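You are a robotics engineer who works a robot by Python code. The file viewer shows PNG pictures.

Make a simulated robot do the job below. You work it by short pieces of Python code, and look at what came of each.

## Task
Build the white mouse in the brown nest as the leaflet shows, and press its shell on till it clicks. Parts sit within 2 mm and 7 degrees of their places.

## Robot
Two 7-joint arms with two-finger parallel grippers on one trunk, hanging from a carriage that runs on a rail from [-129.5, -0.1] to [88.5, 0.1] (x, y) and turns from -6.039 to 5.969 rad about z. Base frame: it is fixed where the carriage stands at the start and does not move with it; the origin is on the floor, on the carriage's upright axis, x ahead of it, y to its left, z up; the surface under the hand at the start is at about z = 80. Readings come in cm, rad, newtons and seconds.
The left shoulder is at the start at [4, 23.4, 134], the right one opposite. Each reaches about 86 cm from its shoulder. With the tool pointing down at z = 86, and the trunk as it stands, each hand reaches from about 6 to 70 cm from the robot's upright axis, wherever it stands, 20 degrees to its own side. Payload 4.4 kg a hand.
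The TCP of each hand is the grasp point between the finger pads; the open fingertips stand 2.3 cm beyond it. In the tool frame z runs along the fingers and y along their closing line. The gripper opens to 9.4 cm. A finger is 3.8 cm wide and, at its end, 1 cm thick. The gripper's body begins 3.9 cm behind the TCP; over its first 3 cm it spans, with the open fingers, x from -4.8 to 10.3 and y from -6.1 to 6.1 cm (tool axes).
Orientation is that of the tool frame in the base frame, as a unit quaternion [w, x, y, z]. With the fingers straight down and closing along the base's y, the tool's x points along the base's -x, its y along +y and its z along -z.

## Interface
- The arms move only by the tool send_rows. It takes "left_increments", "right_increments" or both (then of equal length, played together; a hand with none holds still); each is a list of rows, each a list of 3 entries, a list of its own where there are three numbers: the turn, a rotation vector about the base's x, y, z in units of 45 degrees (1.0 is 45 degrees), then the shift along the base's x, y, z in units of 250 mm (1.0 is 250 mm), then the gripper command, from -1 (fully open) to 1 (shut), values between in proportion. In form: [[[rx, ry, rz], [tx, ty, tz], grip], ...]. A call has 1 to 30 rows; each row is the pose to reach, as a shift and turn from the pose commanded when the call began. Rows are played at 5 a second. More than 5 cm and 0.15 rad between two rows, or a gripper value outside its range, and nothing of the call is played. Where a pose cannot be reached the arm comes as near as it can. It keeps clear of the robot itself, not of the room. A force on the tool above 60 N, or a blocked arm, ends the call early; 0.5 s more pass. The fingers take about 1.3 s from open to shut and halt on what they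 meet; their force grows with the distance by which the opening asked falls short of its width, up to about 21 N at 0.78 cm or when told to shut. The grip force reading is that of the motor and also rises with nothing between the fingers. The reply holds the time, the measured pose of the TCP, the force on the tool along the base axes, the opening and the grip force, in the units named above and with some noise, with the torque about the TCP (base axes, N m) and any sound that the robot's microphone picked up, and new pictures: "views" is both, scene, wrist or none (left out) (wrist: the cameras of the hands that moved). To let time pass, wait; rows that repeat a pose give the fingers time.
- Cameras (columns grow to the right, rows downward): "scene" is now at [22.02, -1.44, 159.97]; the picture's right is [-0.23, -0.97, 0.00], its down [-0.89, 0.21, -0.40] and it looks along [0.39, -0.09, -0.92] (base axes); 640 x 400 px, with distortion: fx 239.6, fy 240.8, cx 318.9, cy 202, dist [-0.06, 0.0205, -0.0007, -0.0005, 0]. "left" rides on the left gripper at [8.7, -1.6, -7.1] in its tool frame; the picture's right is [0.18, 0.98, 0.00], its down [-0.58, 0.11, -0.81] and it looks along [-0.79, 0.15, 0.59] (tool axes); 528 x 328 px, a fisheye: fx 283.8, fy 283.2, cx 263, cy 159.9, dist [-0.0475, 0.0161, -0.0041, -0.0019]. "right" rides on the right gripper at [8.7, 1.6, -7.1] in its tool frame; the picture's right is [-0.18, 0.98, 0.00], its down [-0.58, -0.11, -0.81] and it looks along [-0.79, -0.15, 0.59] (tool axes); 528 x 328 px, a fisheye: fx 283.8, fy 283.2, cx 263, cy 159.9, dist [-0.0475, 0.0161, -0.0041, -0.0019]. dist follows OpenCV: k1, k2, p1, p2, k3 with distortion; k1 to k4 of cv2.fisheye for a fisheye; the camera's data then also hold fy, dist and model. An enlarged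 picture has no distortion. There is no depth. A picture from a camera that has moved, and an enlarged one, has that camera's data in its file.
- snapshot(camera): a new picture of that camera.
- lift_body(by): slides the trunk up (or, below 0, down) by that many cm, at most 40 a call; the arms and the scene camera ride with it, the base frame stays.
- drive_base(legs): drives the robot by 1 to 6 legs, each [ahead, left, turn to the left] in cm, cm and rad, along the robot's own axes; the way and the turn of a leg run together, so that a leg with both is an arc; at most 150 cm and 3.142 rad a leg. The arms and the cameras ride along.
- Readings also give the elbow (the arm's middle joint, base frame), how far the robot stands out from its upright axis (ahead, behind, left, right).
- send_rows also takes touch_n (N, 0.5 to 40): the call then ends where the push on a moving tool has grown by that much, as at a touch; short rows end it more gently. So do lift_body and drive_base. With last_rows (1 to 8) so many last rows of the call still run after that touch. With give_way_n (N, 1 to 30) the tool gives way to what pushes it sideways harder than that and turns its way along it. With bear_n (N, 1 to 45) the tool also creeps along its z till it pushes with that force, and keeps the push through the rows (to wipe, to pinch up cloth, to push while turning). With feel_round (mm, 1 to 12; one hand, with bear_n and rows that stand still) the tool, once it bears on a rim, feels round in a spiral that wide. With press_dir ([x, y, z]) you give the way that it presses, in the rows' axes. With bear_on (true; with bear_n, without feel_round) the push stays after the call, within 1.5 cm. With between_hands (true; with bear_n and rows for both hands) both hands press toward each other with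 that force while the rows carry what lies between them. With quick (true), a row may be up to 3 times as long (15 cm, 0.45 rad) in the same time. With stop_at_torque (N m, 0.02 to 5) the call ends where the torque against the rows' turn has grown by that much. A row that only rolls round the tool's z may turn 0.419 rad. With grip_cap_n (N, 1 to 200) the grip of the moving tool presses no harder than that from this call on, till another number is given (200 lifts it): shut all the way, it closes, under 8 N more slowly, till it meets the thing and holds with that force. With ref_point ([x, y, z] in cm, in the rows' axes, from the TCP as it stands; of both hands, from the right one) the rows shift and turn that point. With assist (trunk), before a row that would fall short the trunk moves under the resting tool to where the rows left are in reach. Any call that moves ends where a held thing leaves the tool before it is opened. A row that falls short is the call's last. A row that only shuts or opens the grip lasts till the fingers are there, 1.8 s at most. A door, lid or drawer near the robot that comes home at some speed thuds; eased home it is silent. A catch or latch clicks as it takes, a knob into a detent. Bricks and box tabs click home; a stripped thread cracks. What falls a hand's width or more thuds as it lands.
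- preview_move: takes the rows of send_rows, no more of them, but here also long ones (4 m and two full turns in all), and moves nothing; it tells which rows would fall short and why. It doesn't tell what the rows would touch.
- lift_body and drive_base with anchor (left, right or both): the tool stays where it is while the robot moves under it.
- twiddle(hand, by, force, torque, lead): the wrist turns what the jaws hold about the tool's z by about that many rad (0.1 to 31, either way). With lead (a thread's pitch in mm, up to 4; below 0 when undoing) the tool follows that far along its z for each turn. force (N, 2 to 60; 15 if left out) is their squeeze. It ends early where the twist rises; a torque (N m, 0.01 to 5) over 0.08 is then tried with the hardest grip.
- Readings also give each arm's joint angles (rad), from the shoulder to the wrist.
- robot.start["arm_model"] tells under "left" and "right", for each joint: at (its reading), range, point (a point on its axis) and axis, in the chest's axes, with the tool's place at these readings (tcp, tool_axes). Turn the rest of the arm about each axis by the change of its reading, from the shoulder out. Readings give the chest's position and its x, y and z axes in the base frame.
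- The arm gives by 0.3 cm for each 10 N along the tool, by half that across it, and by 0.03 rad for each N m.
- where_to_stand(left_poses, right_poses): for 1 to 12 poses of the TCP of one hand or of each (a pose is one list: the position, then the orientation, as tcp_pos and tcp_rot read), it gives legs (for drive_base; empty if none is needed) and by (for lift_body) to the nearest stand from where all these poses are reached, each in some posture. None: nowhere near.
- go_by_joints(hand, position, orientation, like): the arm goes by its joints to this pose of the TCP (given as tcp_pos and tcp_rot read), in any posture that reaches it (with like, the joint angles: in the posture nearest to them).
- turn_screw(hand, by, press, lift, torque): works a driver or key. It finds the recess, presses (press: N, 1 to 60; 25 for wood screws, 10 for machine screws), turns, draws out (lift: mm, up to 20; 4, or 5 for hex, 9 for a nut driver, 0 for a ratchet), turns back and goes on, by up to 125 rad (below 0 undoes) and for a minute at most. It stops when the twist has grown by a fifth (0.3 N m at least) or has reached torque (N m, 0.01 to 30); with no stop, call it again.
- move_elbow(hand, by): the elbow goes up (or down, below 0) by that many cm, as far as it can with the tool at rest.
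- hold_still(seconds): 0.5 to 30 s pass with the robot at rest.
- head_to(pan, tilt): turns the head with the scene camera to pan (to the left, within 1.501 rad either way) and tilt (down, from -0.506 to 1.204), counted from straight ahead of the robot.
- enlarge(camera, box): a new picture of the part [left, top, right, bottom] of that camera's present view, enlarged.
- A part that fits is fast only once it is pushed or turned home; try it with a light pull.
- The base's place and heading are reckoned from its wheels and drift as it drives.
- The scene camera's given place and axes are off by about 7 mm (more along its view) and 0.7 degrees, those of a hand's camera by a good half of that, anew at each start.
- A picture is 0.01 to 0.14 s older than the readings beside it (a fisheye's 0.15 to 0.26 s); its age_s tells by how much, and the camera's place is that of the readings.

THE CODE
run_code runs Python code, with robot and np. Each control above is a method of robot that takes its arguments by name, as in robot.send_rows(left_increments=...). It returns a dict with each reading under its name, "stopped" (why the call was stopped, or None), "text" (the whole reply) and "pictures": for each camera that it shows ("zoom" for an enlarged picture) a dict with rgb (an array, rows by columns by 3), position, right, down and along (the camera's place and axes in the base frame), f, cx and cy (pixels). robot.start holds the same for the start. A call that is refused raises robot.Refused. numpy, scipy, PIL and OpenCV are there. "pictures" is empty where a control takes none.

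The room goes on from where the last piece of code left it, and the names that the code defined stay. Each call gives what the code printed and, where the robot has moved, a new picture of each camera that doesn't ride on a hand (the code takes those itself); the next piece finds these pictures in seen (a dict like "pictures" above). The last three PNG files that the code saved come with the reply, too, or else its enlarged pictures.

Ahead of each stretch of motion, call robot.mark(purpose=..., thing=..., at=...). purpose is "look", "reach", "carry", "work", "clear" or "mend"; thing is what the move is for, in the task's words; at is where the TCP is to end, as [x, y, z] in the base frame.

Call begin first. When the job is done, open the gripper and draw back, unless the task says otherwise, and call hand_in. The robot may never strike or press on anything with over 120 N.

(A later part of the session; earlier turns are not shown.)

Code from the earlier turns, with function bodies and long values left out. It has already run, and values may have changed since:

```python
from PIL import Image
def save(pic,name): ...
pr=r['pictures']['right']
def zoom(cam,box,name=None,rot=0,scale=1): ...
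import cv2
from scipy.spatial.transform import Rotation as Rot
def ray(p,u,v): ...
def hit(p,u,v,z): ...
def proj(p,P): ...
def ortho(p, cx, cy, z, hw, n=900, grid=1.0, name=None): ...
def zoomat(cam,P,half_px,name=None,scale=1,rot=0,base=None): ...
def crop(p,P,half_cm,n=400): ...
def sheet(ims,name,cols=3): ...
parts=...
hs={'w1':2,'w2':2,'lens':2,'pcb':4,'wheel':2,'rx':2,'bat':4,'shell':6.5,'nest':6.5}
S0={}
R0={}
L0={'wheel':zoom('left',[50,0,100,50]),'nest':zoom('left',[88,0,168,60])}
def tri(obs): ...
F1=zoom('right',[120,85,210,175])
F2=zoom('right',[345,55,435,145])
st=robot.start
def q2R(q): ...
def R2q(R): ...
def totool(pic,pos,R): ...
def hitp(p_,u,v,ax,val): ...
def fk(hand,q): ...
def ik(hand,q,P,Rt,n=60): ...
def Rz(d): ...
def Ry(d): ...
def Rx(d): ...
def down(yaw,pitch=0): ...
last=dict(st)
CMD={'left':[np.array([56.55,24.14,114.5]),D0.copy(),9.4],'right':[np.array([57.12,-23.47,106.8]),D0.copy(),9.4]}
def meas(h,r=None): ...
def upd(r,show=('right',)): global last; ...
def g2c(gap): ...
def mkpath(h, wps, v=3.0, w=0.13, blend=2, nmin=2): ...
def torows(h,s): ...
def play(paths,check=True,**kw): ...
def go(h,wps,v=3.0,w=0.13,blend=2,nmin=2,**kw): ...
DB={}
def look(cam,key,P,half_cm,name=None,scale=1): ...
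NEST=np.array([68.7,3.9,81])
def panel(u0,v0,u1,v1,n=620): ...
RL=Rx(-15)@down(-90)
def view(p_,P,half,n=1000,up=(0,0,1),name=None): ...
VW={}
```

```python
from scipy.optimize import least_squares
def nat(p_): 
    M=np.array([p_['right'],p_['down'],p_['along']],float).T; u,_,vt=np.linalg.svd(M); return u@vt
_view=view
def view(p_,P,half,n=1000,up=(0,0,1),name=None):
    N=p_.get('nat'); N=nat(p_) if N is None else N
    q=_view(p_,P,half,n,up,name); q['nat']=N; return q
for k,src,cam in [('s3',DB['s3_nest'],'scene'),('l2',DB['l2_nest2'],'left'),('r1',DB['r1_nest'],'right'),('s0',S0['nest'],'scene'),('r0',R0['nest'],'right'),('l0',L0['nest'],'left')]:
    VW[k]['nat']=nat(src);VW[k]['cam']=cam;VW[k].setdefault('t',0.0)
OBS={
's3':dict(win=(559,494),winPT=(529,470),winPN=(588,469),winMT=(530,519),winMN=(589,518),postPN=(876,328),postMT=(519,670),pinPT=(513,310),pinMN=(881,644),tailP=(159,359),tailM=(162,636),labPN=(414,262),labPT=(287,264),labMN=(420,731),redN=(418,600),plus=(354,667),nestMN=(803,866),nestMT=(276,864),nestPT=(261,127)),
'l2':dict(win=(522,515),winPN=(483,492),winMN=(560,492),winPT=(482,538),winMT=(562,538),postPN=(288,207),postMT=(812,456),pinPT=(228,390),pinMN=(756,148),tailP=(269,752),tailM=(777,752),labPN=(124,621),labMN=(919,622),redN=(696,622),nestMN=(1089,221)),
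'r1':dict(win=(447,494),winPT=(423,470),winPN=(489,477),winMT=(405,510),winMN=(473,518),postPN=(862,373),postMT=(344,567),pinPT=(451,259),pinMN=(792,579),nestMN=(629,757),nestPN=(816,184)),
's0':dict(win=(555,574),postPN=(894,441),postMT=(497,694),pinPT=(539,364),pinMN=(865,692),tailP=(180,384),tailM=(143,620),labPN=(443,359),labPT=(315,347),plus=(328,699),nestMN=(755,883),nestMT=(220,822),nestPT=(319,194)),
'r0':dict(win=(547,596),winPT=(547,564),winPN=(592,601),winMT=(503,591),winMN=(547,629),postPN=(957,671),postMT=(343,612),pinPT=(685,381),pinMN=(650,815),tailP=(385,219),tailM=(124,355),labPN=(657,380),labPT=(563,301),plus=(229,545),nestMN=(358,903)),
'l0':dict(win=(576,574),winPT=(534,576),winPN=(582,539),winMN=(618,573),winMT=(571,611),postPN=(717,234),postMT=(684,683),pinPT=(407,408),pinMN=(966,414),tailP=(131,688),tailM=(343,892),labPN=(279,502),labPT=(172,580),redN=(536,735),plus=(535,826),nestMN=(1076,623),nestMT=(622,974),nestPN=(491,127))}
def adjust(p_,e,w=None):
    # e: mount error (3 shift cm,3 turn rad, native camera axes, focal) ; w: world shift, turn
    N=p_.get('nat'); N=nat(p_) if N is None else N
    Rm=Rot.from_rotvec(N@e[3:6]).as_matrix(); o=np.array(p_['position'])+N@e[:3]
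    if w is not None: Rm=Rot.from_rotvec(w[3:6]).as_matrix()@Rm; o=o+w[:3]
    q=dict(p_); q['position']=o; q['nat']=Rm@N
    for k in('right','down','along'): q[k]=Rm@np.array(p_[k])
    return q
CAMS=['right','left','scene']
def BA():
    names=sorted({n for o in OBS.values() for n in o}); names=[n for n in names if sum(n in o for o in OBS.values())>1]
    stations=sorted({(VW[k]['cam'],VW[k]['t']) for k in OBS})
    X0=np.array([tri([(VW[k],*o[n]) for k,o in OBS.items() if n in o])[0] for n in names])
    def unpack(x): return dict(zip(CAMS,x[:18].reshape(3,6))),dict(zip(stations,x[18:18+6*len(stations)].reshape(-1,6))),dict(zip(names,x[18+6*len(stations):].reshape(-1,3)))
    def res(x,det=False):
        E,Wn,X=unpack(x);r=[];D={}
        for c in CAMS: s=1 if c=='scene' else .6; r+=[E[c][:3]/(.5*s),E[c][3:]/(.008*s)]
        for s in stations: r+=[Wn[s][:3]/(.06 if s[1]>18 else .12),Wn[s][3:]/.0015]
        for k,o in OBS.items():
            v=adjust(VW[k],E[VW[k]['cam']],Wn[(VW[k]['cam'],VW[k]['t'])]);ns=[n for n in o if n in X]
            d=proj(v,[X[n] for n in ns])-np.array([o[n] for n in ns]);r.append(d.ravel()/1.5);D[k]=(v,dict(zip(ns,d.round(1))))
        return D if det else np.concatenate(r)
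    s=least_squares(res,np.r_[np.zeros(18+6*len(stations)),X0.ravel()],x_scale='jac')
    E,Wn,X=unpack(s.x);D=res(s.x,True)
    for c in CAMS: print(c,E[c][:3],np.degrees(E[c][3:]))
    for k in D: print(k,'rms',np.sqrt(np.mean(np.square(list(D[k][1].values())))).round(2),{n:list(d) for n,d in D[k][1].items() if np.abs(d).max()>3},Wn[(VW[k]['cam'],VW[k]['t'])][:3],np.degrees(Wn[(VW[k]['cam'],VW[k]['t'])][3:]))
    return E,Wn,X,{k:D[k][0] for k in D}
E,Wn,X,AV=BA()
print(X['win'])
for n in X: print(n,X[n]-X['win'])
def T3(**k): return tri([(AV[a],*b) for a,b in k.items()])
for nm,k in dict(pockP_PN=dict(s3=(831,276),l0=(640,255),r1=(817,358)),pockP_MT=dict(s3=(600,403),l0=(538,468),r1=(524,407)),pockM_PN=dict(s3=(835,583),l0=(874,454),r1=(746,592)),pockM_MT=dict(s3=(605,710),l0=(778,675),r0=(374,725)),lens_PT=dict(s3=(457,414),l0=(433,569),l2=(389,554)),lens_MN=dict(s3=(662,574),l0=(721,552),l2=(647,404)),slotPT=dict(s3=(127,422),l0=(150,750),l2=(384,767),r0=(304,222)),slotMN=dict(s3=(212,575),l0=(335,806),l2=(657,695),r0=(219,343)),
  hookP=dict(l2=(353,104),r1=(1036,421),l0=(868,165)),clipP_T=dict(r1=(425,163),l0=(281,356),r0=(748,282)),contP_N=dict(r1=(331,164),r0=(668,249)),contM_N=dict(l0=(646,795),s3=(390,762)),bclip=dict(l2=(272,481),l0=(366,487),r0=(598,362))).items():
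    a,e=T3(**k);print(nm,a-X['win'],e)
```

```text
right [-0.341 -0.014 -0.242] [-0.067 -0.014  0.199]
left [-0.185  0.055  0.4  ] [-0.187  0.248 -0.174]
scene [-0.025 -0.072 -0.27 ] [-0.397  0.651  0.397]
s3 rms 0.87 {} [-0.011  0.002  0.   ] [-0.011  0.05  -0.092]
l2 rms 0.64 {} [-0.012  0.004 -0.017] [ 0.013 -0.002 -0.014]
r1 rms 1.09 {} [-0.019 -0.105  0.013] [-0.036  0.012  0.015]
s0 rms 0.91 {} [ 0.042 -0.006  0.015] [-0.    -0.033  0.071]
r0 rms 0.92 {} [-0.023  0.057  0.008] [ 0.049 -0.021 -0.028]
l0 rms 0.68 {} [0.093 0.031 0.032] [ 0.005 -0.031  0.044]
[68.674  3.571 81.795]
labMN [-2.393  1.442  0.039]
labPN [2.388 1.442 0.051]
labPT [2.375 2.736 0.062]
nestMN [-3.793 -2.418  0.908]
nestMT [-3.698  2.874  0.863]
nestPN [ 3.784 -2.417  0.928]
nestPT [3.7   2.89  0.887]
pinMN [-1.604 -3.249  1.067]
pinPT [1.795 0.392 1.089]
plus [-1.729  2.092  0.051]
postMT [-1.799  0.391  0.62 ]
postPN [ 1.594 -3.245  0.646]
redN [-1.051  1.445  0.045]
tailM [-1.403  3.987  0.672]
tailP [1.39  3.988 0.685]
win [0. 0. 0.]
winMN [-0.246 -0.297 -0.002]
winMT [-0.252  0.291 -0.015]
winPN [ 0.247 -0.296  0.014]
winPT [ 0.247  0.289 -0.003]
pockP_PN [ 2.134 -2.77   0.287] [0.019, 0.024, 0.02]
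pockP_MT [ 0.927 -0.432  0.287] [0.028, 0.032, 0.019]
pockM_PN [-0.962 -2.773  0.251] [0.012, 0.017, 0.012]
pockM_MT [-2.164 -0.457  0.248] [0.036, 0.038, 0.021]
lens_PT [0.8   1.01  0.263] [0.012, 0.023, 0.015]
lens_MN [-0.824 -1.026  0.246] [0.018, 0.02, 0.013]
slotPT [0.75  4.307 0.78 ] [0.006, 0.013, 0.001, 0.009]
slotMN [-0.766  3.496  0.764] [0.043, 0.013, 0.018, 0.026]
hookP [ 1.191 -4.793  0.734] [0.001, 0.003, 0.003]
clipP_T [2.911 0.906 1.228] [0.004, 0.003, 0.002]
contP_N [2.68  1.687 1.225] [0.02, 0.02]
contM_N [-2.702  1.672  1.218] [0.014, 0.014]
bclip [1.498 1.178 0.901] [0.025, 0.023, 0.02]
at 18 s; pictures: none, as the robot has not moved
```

```python
W0=X['win'].copy()
def cal(p_):
    w=Wn.get((p_['cam'],p_['t']))
    return adjust(p_,E[p_['cam']],w)
def draw(p_,polys,name=None,col=(255,0,0),closed=True):
    im=np.ascontiguousarray(p_['rgb'].copy())
    for pl in polys:
        c=col
        if isinstance(pl,tuple): pl,c=pl
        uv=proj(p_,pl)
        if len(uv)==1: cv2.circle(im,tuple(np.round(uv[0]*16).astype(int)),48,c,1,cv2.LINE_AA,4)
        else: cv2.polylines(im,[np.round(uv*16).astype(np.int32)],closed,c,1,cv2.LINE_AA,4)
    if name: Image.fromarray(im).save(name)
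    return im
# rim: lip top seen from above -> height from r1
v=AV['r1']
for uv in [(500,201),(600,216),(700,237),(800,263),(900,300),(960,340),(400,648),(500,668),(600,688),(700,700),(800,699)]:
    print(uv,[ (hit(v,*uv,W0[2]+h)-W0)[:2].round(2) for h in (.6,.7,.8,.9,1.0)])
for uv in [(540,203),(600,202),(700,201),(800,206),(900,235),(960,272),(540,780),(600,780),(700,779),(800,772),(900,742)]: print(hit(AV['s3'],*uv,W0[2]+.8)-W0)
for uv in [(222,330),(363,330),(680,330),(818,330),(415,449),(628,449)]: print(hit(AV['l2'],*uv,W0[2]-.02)-W0)
look('left','l2_w1',[51.2,10.4,80.3],2.5)
Pt,Rt=meas('right')
look('left','l2_fing',Pt+[0,0,-1],4);look('right','r2_fing',Pt+[0,0,-2],3)
VW['l2w']=view(DB['l2_w1'],[51.2,10.4,80.3],2,550);VW['r2w']=view(DB['r2_w1'],[51.2,10.4,80.3],1.6,550);VW['s2w']=view(DB['s2_w1'],[51.7,10.5,80.3],1.6,550,(1,0,0));VW['r1w']=view(DB['r1_w1'],[51.2,10.4,80.3],2,550)
sheet([VW[k]['rgb'] for k in('l2w','r2w','s2w','r1w')],'a.png',2)
VW['l2f']=view(DB['l2_fing'],Pt+[0,0,-1],4,1000,name='b.png')
VW['r2f']=view(DB['r2_fing'],Pt+[0,0,-2],3,1000,name='c.png')
```

```text
(500, 201) [array([3.33, 0.34]), array([3.2 , 0.31]), array([3.07, 0.27]), array([2.94, 0.24]), array([2.81, 0.21])]
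(600, 216) [array([ 3.32, -0.57]), array([ 3.19, -0.6 ]), array([ 3.06, -0.63]), array([ 2.93, -0.66]), array([ 2.8 , -0.69])]
(700, 237) [array([ 3.22, -1.5 ]), array([ 3.09, -1.52]), array([ 2.96, -1.55]), array([ 2.83, -1.57]), array([ 2.7, -1.6])]
(800, 263) [array([ 3.05, -2.42]), array([ 2.92, -2.45]), array([ 2.79, -2.47]), array([ 2.66, -2.49]), array([ 2.53, -2.51])]
(900, 300) [array([ 2.73, -3.37]), array([ 2.6 , -3.39]), array([ 2.47, -3.4 ]), array([ 2.34, -3.42]), array([ 2.21, -3.44])]
(960, 340) [array([ 2.29, -3.97]), array([ 2.17, -3.98]), array([ 2.04, -4.  ]), array([ 1.91, -4.02]), array([ 1.79, -4.03])]
(400, 648) [array([-2.63, -0.29]), array([-2.74, -0.32]), array([-2.85, -0.35]), array([-2.96, -0.38]), array([-3.06, -0.41])]
(500, 668) [array([-2.68, -1.12]), array([-2.79, -1.15]), array([-2.9 , -1.17]), array([-3.01, -1.2 ]), array([-3.11, -1.23])]
(600, 688) [array([-2.73, -1.94]), array([-2.84, -1.97]), array([-2.95, -1.99]), array([-3.06, -2.02]), array([-3.16, -2.04])]
(700, 700) [array([-2.69, -2.74]), array([-2.8 , -2.76]), array([-2.91, -2.78]), array([-3.02, -2.8 ]), array([-3.12, -2.83])]
(800, 699) [array([-2.5 , -3.51]), array([-2.61, -3.53]), array([-2.72, -3.54]), array([-2.83, -3.56]), array([-2.94, -3.58])]
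[2.891 0.114 0.8  ]
[ 2.89 -0.49  0.8 ]
[ 2.883 -1.495  0.8  ]
[ 2.815 -2.498  0.8  ]
[ 2.506 -3.496  0.8  ]
[ 2.124 -4.092  0.8  ]
[-2.905  0.189  0.8  ]
[-2.914 -0.413  0.8  ]
[-2.918 -1.415  0.8  ]
[-2.862 -2.417  0.8  ]
[-2.576 -3.422  0.8  ]
[ 2.034 -2.687 -0.02 ]
[ 1.075 -2.682 -0.02 ]
[-1.083 -2.671 -0.02 ]
[-2.022 -2.666 -0.02 ]
[ 0.688 -0.936 -0.02 ]
[-0.692 -0.928 -0.02 ]
at 18 s; pictures: a.png, b.png, c.png
```

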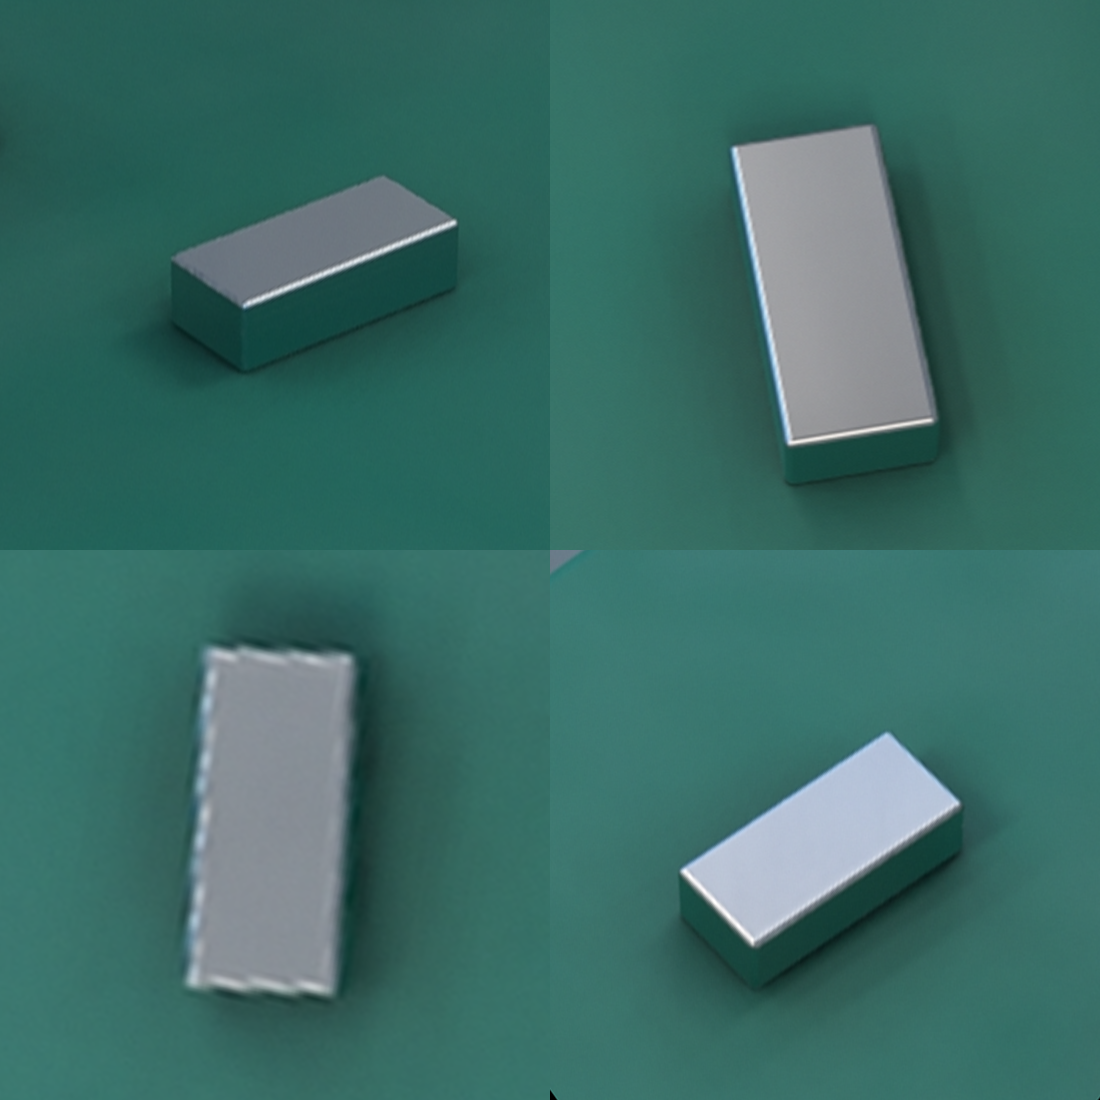

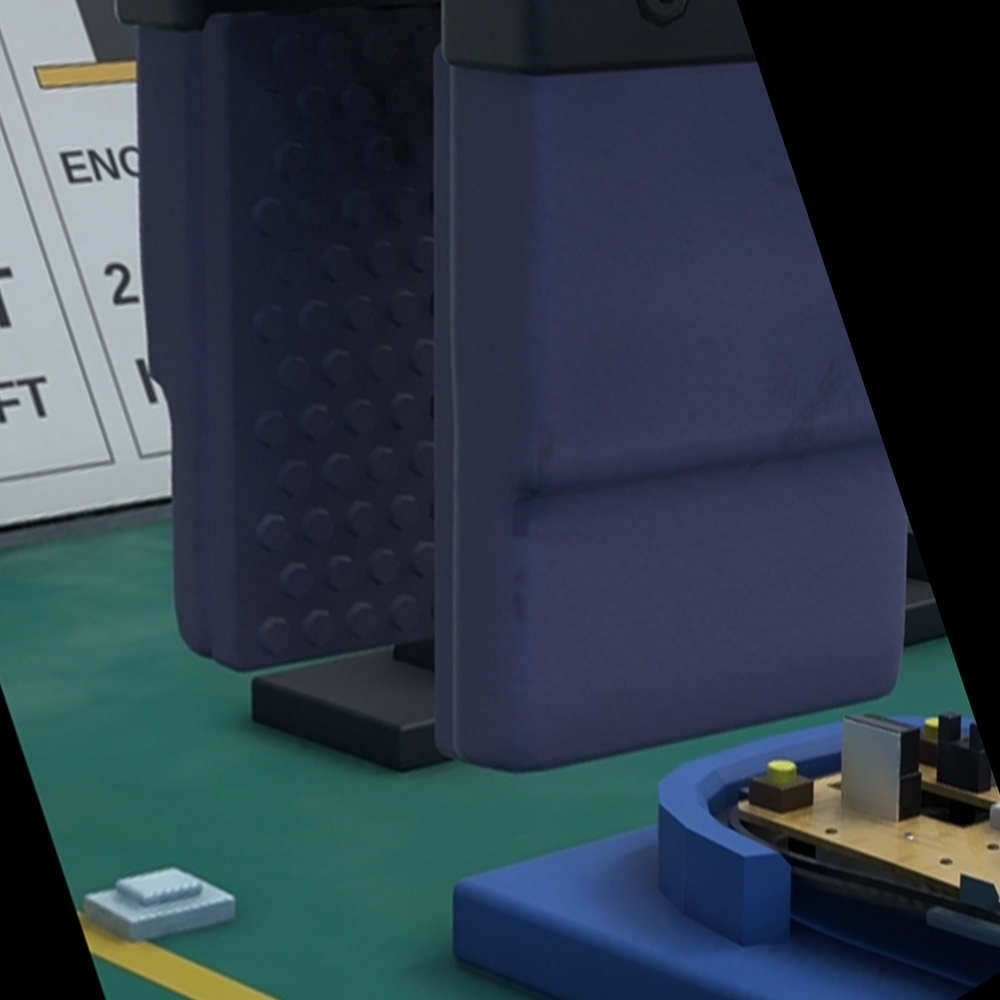

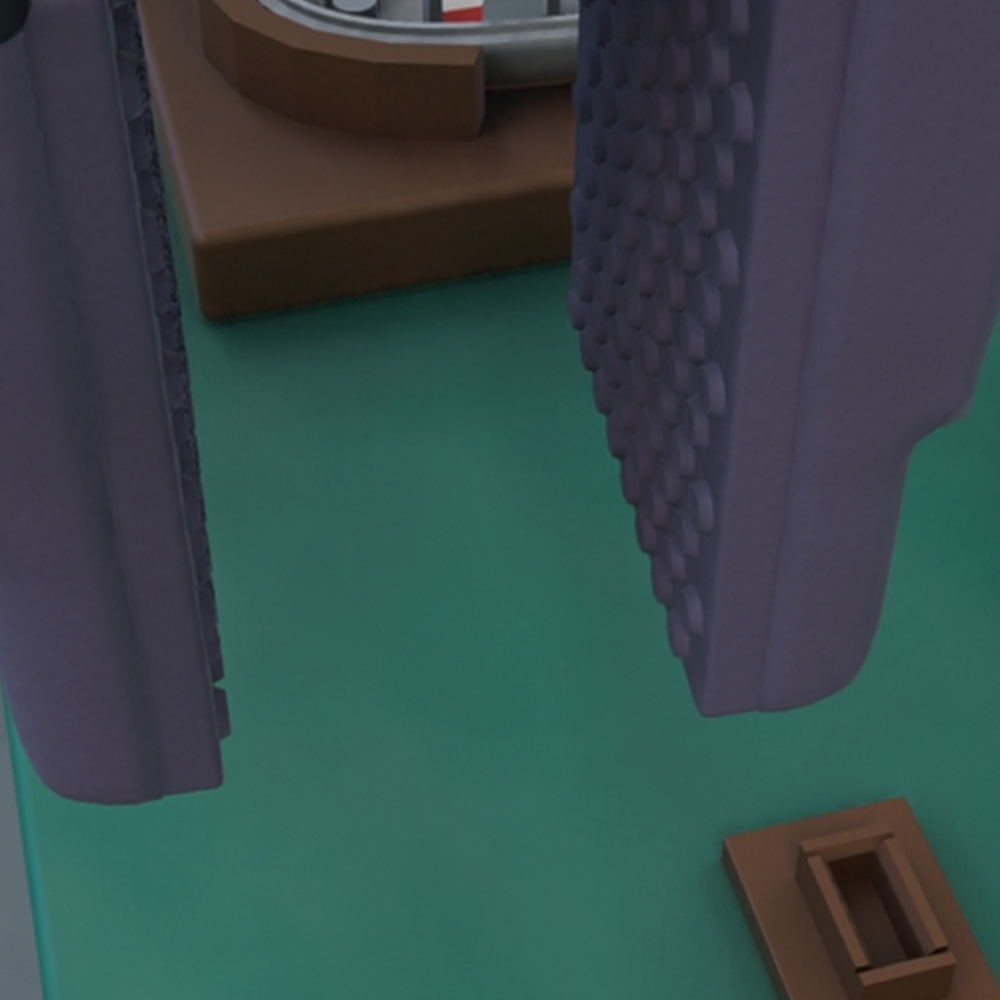

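```python
OBS['l2w']=dict(w1PM=(171,259),w1PP=(244,305),w1MP=(458,221),w1MM=(385,175),w1bMP=(457,288))
OBS['r2w']=dict(w1PP=(181,146),w1PM=(326,124),w1MP=(237,445),w1MM=(387,420),w1bMP=(236,486),w1bMM=(387,461))
OBS['s2w']=dict(w1PP=(204,97),w1PM=(356,103),w1MP=(188,439),w1MM=(337,447))
OBS['r1w']=dict(w1PP=(338,181),w1PM=(412,254),w1MM=(205,397),w1MP=(130,323),w1bMM=(206,440))
OBS['r2f']=dict(nestMT=(474,66))
for k in ['r1_nest','r2_w1','l1_nest','l2_nest']:
    d=DB[k]
    for nm in('meas','cmd'):
        t=totool(d,*d[nm]);print(k,nm,t['position'],t['right'].round(4)*100,t['along'].round(4)*100)
    a,b,_,_=fk(d['cam'],d['q']);t=totool(d,a+d['chest'],b);print(k,'fk',t['position'],t['right']*100,t['along']*100)
print(pr['position'],DB['r1_nest']['position'],DB['r1_w1']['position'],DB['r2_w1']['position'],DB['r2_fing']['position'])
```

```text
r1_nest meas [ 8.733  1.698 -7.143] [-18.21  98.33  -0.11] [-79.36 -14.64  59.06]
r1_nest cmd [ 8.75  1.61 -7.15] [-18.41  98.29   0.09] [-79.33 -14.92  59.03]
r1_nest fk [ 8.747  1.672 -7.185] [-18.372  98.297   0.149] [-79.277 -14.914  59.102]
r2_w1 meas [ 8.899  1.582 -7.174] [-18.36  98.3    0.19] [-79.26 -14.92  59.12]
r2_w1 cmd [ 8.684  1.499 -7.25 ] [-18.05  98.36  -0.05] [-79.42 -14.54  59.  ]
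r2_w1 fk [ 8.741  1.696 -7.143] [-18.576  98.258   0.108] [-79.266 -15.052  59.079]
l1_nest meas [ 8.743 -1.608 -7.233] [18.1  98.35  0.35] [-79.3   14.38  59.2 ]
l1_nest cmd [ 8.64 -1.7  -7.14] [18.3  98.31  0.15] [-79.27  14.66  59.17]
l1_nest fk [ 8.77  -1.691 -7.123] [18.367 98.297  0.256] [-79.316  14.661  59.109]
l2_nest meas [ 8.618 -1.483 -7.162] [18.43 98.28  0.  ] [-79.25  14.85  59.17]
l2_nest cmd [ 8.543 -1.4   -7.217] [18.39 98.29 -0.34] [-79.04  14.99  59.41]
l2_nest fk [ 8.708 -1.385 -7.143] [18.163 98.332 -0.121] [-79.19   14.698  59.278]
[ 48.29 -21.93 113.99] [ 37.25  -4.39 109.15] [ 37.32  -4.47 109.14] [42.48 12.55 98.25] [42.48 12.55 98.25]
at 18 s; pictures: none, as the robot has not moved
```

```python
def orth(M): u,_,vt=np.linalg.svd(M); return u@vt
def mount(s):
    rt=np.array([-.1835*s,.983,0]);al=np.array([-.7928,-.148*s,.5912]);return np.array([8.74,1.63*s,-7.16]),orth(np.array([rt,np.cross(al,rt),al]).T)
MT={'right':mount(1),'left':mount(-1)}
def givenpose(p_):
    N=p_.get('nat'); N=nat(p_) if N is None else N
    t,M=MT[p_['cam']];R=N@M.T;return np.array(p_['position'])-R@t,R
def intool(p_):
    P,R=givenpose(p_);q=totool(p_,P,R);q['nat']=MT[p_['cam']][1];return q
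def toolpose(v):  # from an adjusted (true) view
    t,M=MT[v['cam']];e=E[v['cam']];t=t+M@e[:3];M=Rot.from_rotvec(M@e[3:]).as_matrix()@M
    R=v['nat']@M.T;return v['position']-R@t,R
F1['cam']=F2['cam']='right'
FO=[(intool(F1),9.4,1,-1,(307,122)),(intool(F2),9.4,1,1,(170,156)),(intool(F1),9.4,-1,-1,(458,372)),(intool(VW['r2f']),2.58,1,1,(223,787)),(intool(VW['r2f']),2.58,1,-1,(700,717))]
SAME=[]
def BA(show=True):
    names=sorted({n for o in OBS.values() for n in o}); names=[n for n in names if sum(n in o for o in OBS.values())>1]
    stations=sorted({(VW[k]['cam'],VW[k]['t']) for k in OBS})
    X0=np.array([tri([(VW[k],*o[n]) for k,o in OBS.items() if n in o])[0] for n in names])
    L={k:{a:b for a,b in VW[k].items() if a!='rgb'} for k in OBS}
    def unpack(x): return dict(zip(CAMS,x[:18].reshape(3,6))),dict(zip(stations,x[21:21+6*len(stations)].reshape(-1,6))),dict(zip(names,x[21+6*len(stations):].reshape(-1,3))),x[18:21]
    def res(x,det=False):
        E,Wn,X,fg=unpack(x);r=[(fg-[1.85,.05,2.3])/[.1,.04,.04]];D={}
        for c in CAMS: s=1 if c=='scene' else .6; r+=[E[c][:3]/(.5*s),E[c][3:]/(.008*s)]
        for s in stations: r+=[Wn[s][:3]/(.07 if s[1]>18 else .12),Wn[s][3:]/.0017]
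        fr=[(proj(adjust(v,E['right']),[sx*fg[0],sy*(g/2+fg[1]),fg[2]])[0]-uv)/3 for v,g,sx,sy,uv in FO];r+=fr
        if det: print('fing',np.array(fr).ravel()*3,fg)
        for k,o in OBS.items():
            v=adjust(L[k],E[VW[k]['cam']],Wn[(VW[k]['cam'],VW[k]['t'])]);ns=[n for n in o if n in X]
            if not ns: continue
            d=proj(v,[X[n] for n in ns])-np.array([o[n] for n in ns]);r.append(d.ravel()/1.5);D[k]=(v,dict(zip(ns,d.round(1))))
        return D if det else np.concatenate(r)
    s=least_squares(res,np.r_[np.zeros(18),1.85,.05,2.3,np.zeros(6*len(stations)),X0.ravel()],x_scale='jac')
    E,Wn,X,fg=unpack(s.x);D=res(s.x,True)
    for c in CAMS: print(c,E[c][:3],np.degrees(E[c][3:]))
    for k in D:
        D[k][0]['rgb']=VW[k]['rgb']
        if show: print(k,'rms',np.sqrt(np.mean(np.square(list(D[k][1].values())))).round(2),{n:d.tolist() for n,d in D[k][1].items() if np.abs(d).max()>3},Wn[(VW[k]['cam'],VW[k]['t'])][:3],np.degrees(Wn[(VW[k]['cam'],VW[k]['t'])][3:]))
    return E,Wn,X,{k:D[k][0] for k in D}
E,Wn,X,AV=BA()
W0=X['win'].copy();print(W0)
for n in X:
    if n.startswith('w1'): print(n,X[n])
print(toolpose(AV['r2w']),CMD['right'])
```

```text
fing [-2.235  0.426  1.438  0.435 -0.29  -0.869  1.257 -0.76  -1.564  1.036] [1.857 0.074 2.304]
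right [-0.607 -0.091 -0.499] [ 0.034 -0.099  0.245]
left [-0.213  0.009  0.374] [-0.144  0.151 -0.109]
scene [ 0.091  0.069 -0.485] [-0.397  0.713  0.5  ]
s3 rms 0.89 {} [ 0.006 -0.003  0.024] [-0.025 -0.005 -0.104]
l2 rms 0.67 {} [-0.03  -0.02  -0.032] [ 0.013  0.008 -0.021]
r1 rms 1.06 {} [ 0.027 -0.008 -0.013] [-0.02   0.009  0.021]
s0 rms 0.92 {} [0.012 0.01  0.024] [ 0.022 -0.023  0.079]
r0 rms 0.93 {} [ 0.049  0.077 -0.034] [ 0.04  -0.047 -0.056]
l0 rms 0.69 {} [0.022 0.064 0.071] [ 0.017 -0.031  0.042]
l2w rms 0.61 {} [-0.03  -0.02  -0.032] [ 0.013  0.008 -0.021]
r2w rms 0.82 {} [ 0.03  -0.002 -0.011] [-0.003 -0.007  0.075]
s2w rms 1.08 {} [-0.045 -0.001 -0.07 ] [-0.012  0.051 -0.008]
r1w rms 1.19 {} [-0.082 -0.069  0.077] [ 0.002  0.027 -0.04 ]
r2f rms 0.32 {} [ 0.03  -0.002 -0.011] [-0.003 -0.007  0.075]
[68.564  3.458 81.656]
w1MM [49.635  9.534 80.342]
w1MP [49.694 10.403 80.333]
w1PM [51.622  9.399 80.329]
w1PP [51.677 10.275 80.346]
w1bMM [49.627  9.525 79.789]
w1bMP [49.696 10.42  79.765]
(array([51.096, 10.202, 91.093]), array([[-0.997,  0.083,  0.002],
       [ 0.083,  0.997,  0.   ],
       [-0.002,  0.   , -1.   ]])) [array([51. , 10.3, 91. ]), array([[-0.996,  0.087,  0.   ],
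       [ 0.087,  0.996,  0.   ],
       [ 0.   ,  0.   , -1.   ]]), 2.6]
at 18 s; pictures: none, as the robot has not moved
```

```python
OFF=np.array([.11,-.09,.09])
def ctr(ns): return np.mean([X[n] for n in ns],0)
c=ctr(['w1MM','w1MP','w1PM','w1PP']);Rg=down(-3.9)
Pg=np.array([c[0],c[1],80.25+2.3])+Rg@[.3,0,0]
robot.mark(purpose='reach',thing='first weight',at=list(Pg))
r=go('right',[(Pg-OFF,Rg,2.0)],v=2)
def pair(key,P,hr=2.5,hl=2.5,n=800):
    out=[]
    for cam,h,nm in(('right',hr,'a.png'),('left',hl,'b.png')):
        if not h: continue
        k=cam[0]+key
        b=robot.snapshot(camera=cam)['pictures'][cam];b['cam']=cam;b['t']=last['time']
        # aim with the calibrated camera
        uv=proj(adjust(b,E[cam]),P)[0];o,d=ray(b,*uv);Q=o+d*np.linalg.norm(P-o)
        if look(cam,k,Q,h*1.12) is None: continue
        VW[k]=view(DB[k],Q,h,n,name=nm);out.append(VW[k])
    return out
pair('3',c,2.2,3);
```

```text
EXTRA {"right joints allow a turn about the tool's z of": [1.047, -4.189]}
right t 20.0 pos [50.33  9.91 82.38] err [ 0.08 -0.1  -0.08] roterr [-0.   -0.11  0.23] F [-0.9, 0.7, -0.1] T [-0.03, 0.0, -0.01] gap 1.97 gf 0.0 elb [42.07, -18.66, 111.87] q [-0.136, -0.047, -1.225, 1.248, -0.155, -1.25, 1.335] chest [41.95, -0.02, 149.04]
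at 20 s; pictures: scene, a.png, b.png
```

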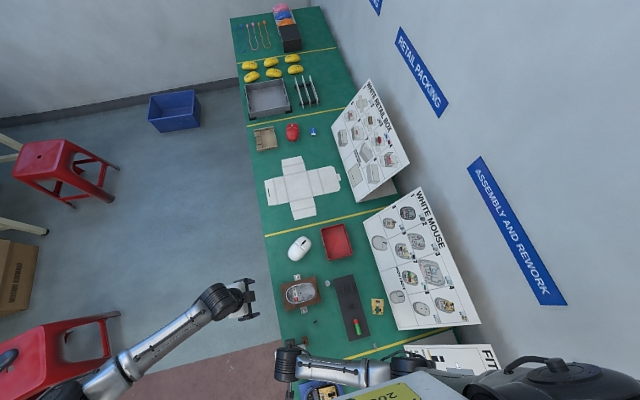

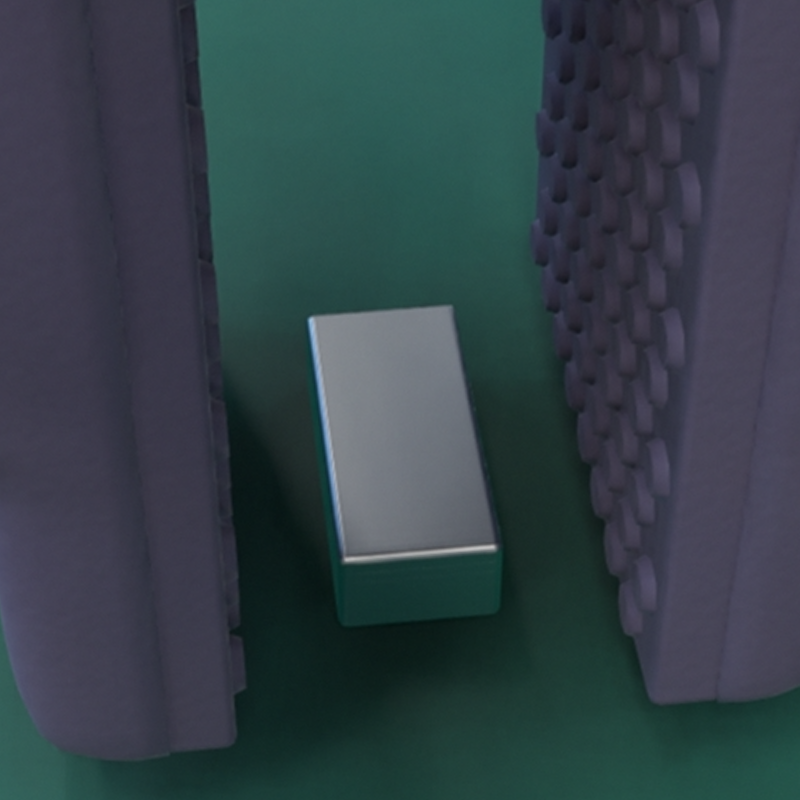

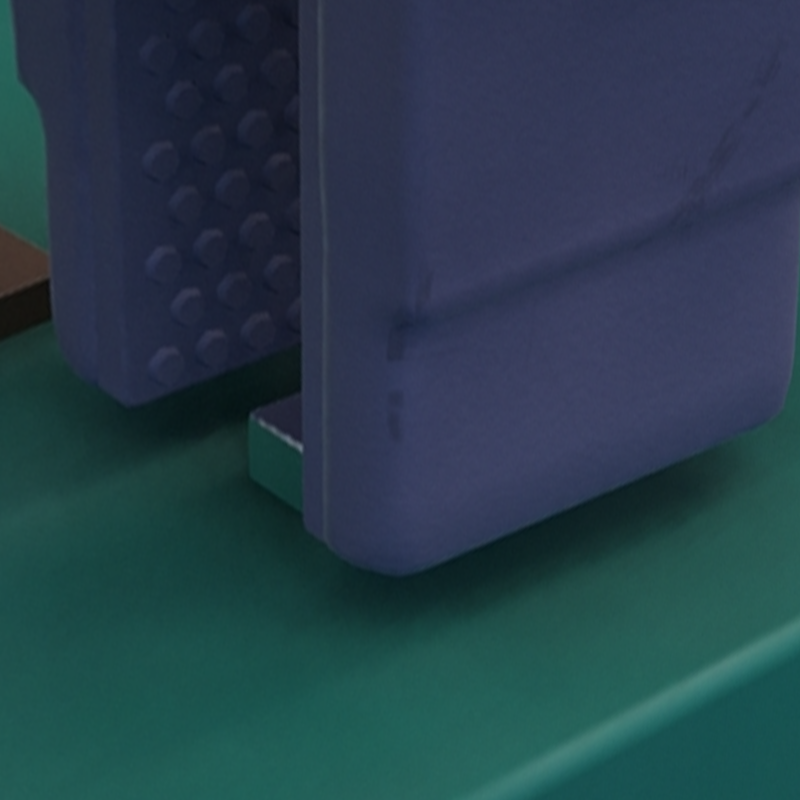

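```python
OBS['r3']=dict(w1PP=(306,316),w1PM=(454,305),w1MP=(340,562),w1MM=(501,548),w1bMP=(340,628),w1bMM=(501,613))
FO+=[(intool(VW['r3']),1.98,1,1,(236,746)),(intool(VW['r3']),1.98,1,-1,(650,704))]
E,Wn,X,AV=BA(False);W0=X['win'].copy();print(W0)
P,R=toolpose(AV['r3']);print(P,P-CMD['right'][0])
for n in X:
    if n.startswith('w1'): print(n,X[n],R.T@(X[n]-P))
LV=AV['l2']
def fixedleft(v):
    # the left hand stands still: use its fitted pose
    Rm=LV['nat']@v['nat'].T;q=dict(v);q['position']=LV['position'];q['nat']=LV['nat']
    for k in('right','down','along'): q[k]=Rm@v[k]
    return q
print(proj(fixedleft(VW['l3']),[X['w1PM'],P+R@[-1.857,-1.06,2.3]]))
```

```text
fing [-2.214  0.222  1.329  0.484 -0.337 -0.835  1.151 -0.665 -1.198  1.164 -0.073 -1.042 -0.306  0.798] [1.858 0.076 2.303]
right [-0.601 -0.078 -0.505] [ 0.083 -0.117  0.221]
left [-0.2   -0.053  0.369] [-0.147  0.15  -0.12 ]
scene [ 0.073  0.068 -0.514] [-0.407  0.733  0.502]
[68.562  3.459 81.579]
[50.366  9.951 82.514] [ 0.118 -0.062  0.054]
w1MM [49.607  9.542 80.264] [ 0.736 -0.461  2.248]
w1MP [49.668 10.414 80.258] [0.733 0.414 2.255]
w1PM [51.597  9.402 80.253] [-1.258 -0.469  2.264]
w1PP [51.653 10.285 80.268] [-1.256  0.415  2.25 ]
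w1bMM [49.596  9.53  79.722] [ 0.748 -0.474  2.789]
w1bMP [49.672 10.43  79.696] [0.731 0.429 2.817]
[[248.583 417.417]
 [135.536 415.466]]
at 20 s; pictures: none, as the robot has not moved
```

```python
def rel(d,gap=None,R=None,**kw): return go('right',[(CMD['right'][0]+np.array(d,float),R,gap)],**kw)
def grip(gap,n=1,**kw):
    P,R,_=CMD['right']; return play({'right':[(P,R,gap)]*n},**kw)
P0,R0c,_=CMD['right'];P1=P0+[0,0,-.28]
r=play({'right':[(P1,R0c,2.0),(P1,R0c,2.0),(P1,R0c,0),(P1,R0c,0)]},grip_cap_n=6)
pair('4',ctr(['w1MM','w1MP','w1PM','w1PP']),2.2,3);
```

```text
EXTRA {'left_mean force': [-0.02, -0.01, 0.2], 'right_mean force': [-0.08, 0.14, 0.3], "right joints allow a turn about the tool's z of": [1.047, -4.014]}
right t 22.1 pos [50.39  9.97 82.31] err [ 0.14 -0.04  0.13] roterr [-0.   -0.11  0.12] F [0.2, 0.8, -0.2] T [-0.02, 0.01, -0.04] gap 0.85 gf 6.3 elb [42.01, -18.67, 111.88] q [-0.136, -0.049, -1.225, 1.239, -0.154, -1.243, 1.335] chest [41.94, -0.02, 149.04]
at 22 s; pictures: scene, a.png, b.png
```

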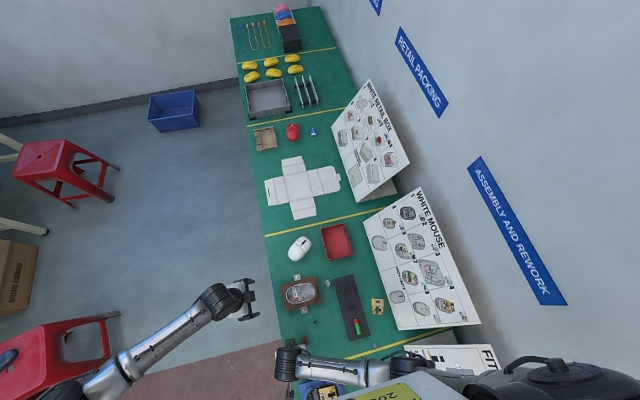

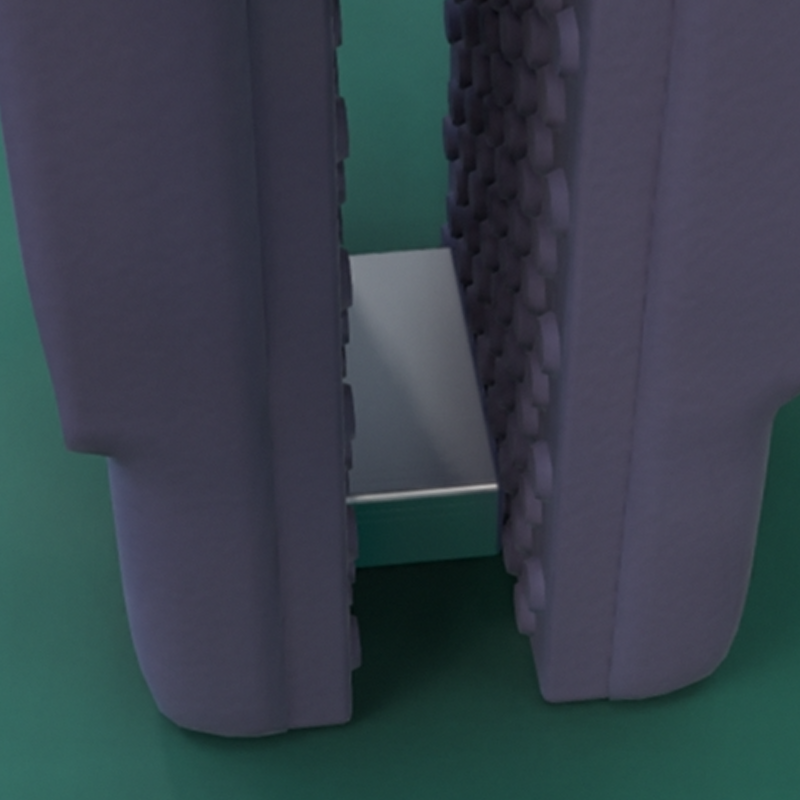

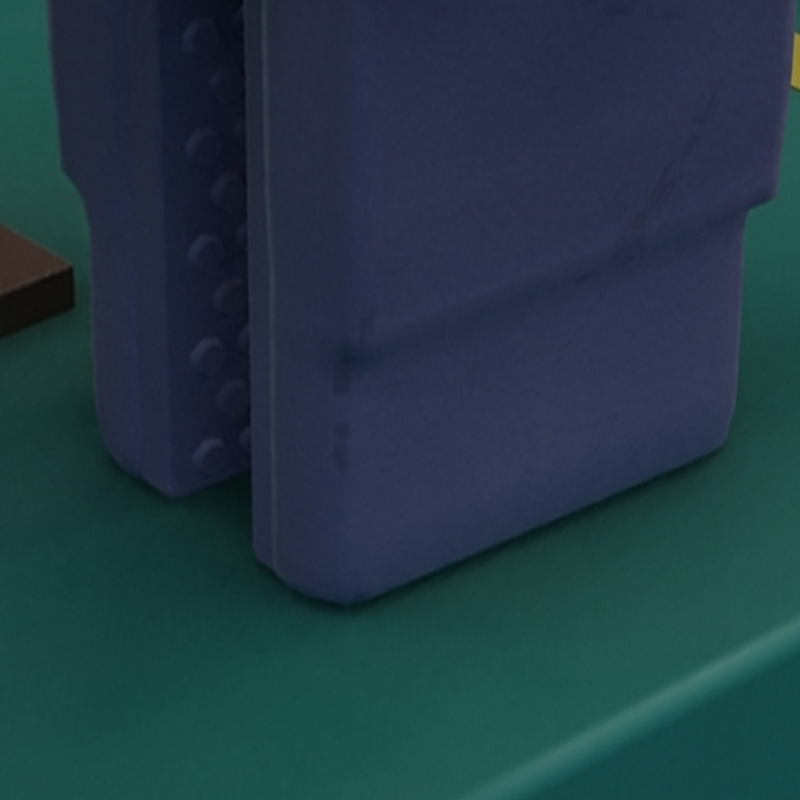

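```python
_upd=upd
def upd(r,show=('right',)):
    global last
    if 'right_tcp_pos' in r or 'left_tcp_pos' in r: last={**last,**r}
    if r.get('stopped'): print('STOPPED',r['stopped'])
    ex={k:v for k,v in r.items() if k not in st and 'allow a turn' not in k and k!='left_mean force'}
    if ex: print('EXTRA',ex)
    for h in show:
        P,R=meas(h)
        print(h,'t',last['time'],'pos',P,'err',(P-CMD[h][0]).round(2),np.degrees(Rot.from_matrix(R@CMD[h][1].T).as_rotvec()).round(1),'F',last[h+'_ft_force'],'T',last[h+'_wrist_torque'],'gap',last[h+'_finger_gap'],'gf',last[h+'_gripper_force'],'elb',last[h+'_elbow'],'chest z',last['chest position'][2])
    return r
OFF=np.array([.12,-.06,.06])
wb=np.array([-.26,0,2.53])  # weight's bottom middle in the tool
Rp=Ry(10)@down(90)
Pp=W0+[-1.55,-1.6,1.3]-Rp@wb-OFF
robot.mark(purpose='carry',thing='first weight',at=list(Pp+[0,0,-.9]))
P0=CMD['right'][0]
r=go('right',[(P0+[0,0,5],None,None),(Pp+[0,0,2.5],Rp,None),(Pp,Rp,None)],v=2.5)
pair('5',W0+[-.8,-1.6,.7],3.2,3.4,1000);
```

```text
right t 26.1 pos [67.46  1.69 85.4 ] err [0.13 0.03 0.09] [ 0.1  0.3 -0.1] F [-0.7, -0.4, -0.8] T [0.02, -0.03, -0.04] gap 0.85 gf 6.3 elb [62.16, -26.64, 115.18] chest z 149.0
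at 26 s; pictures: scene, a.png, b.png
```

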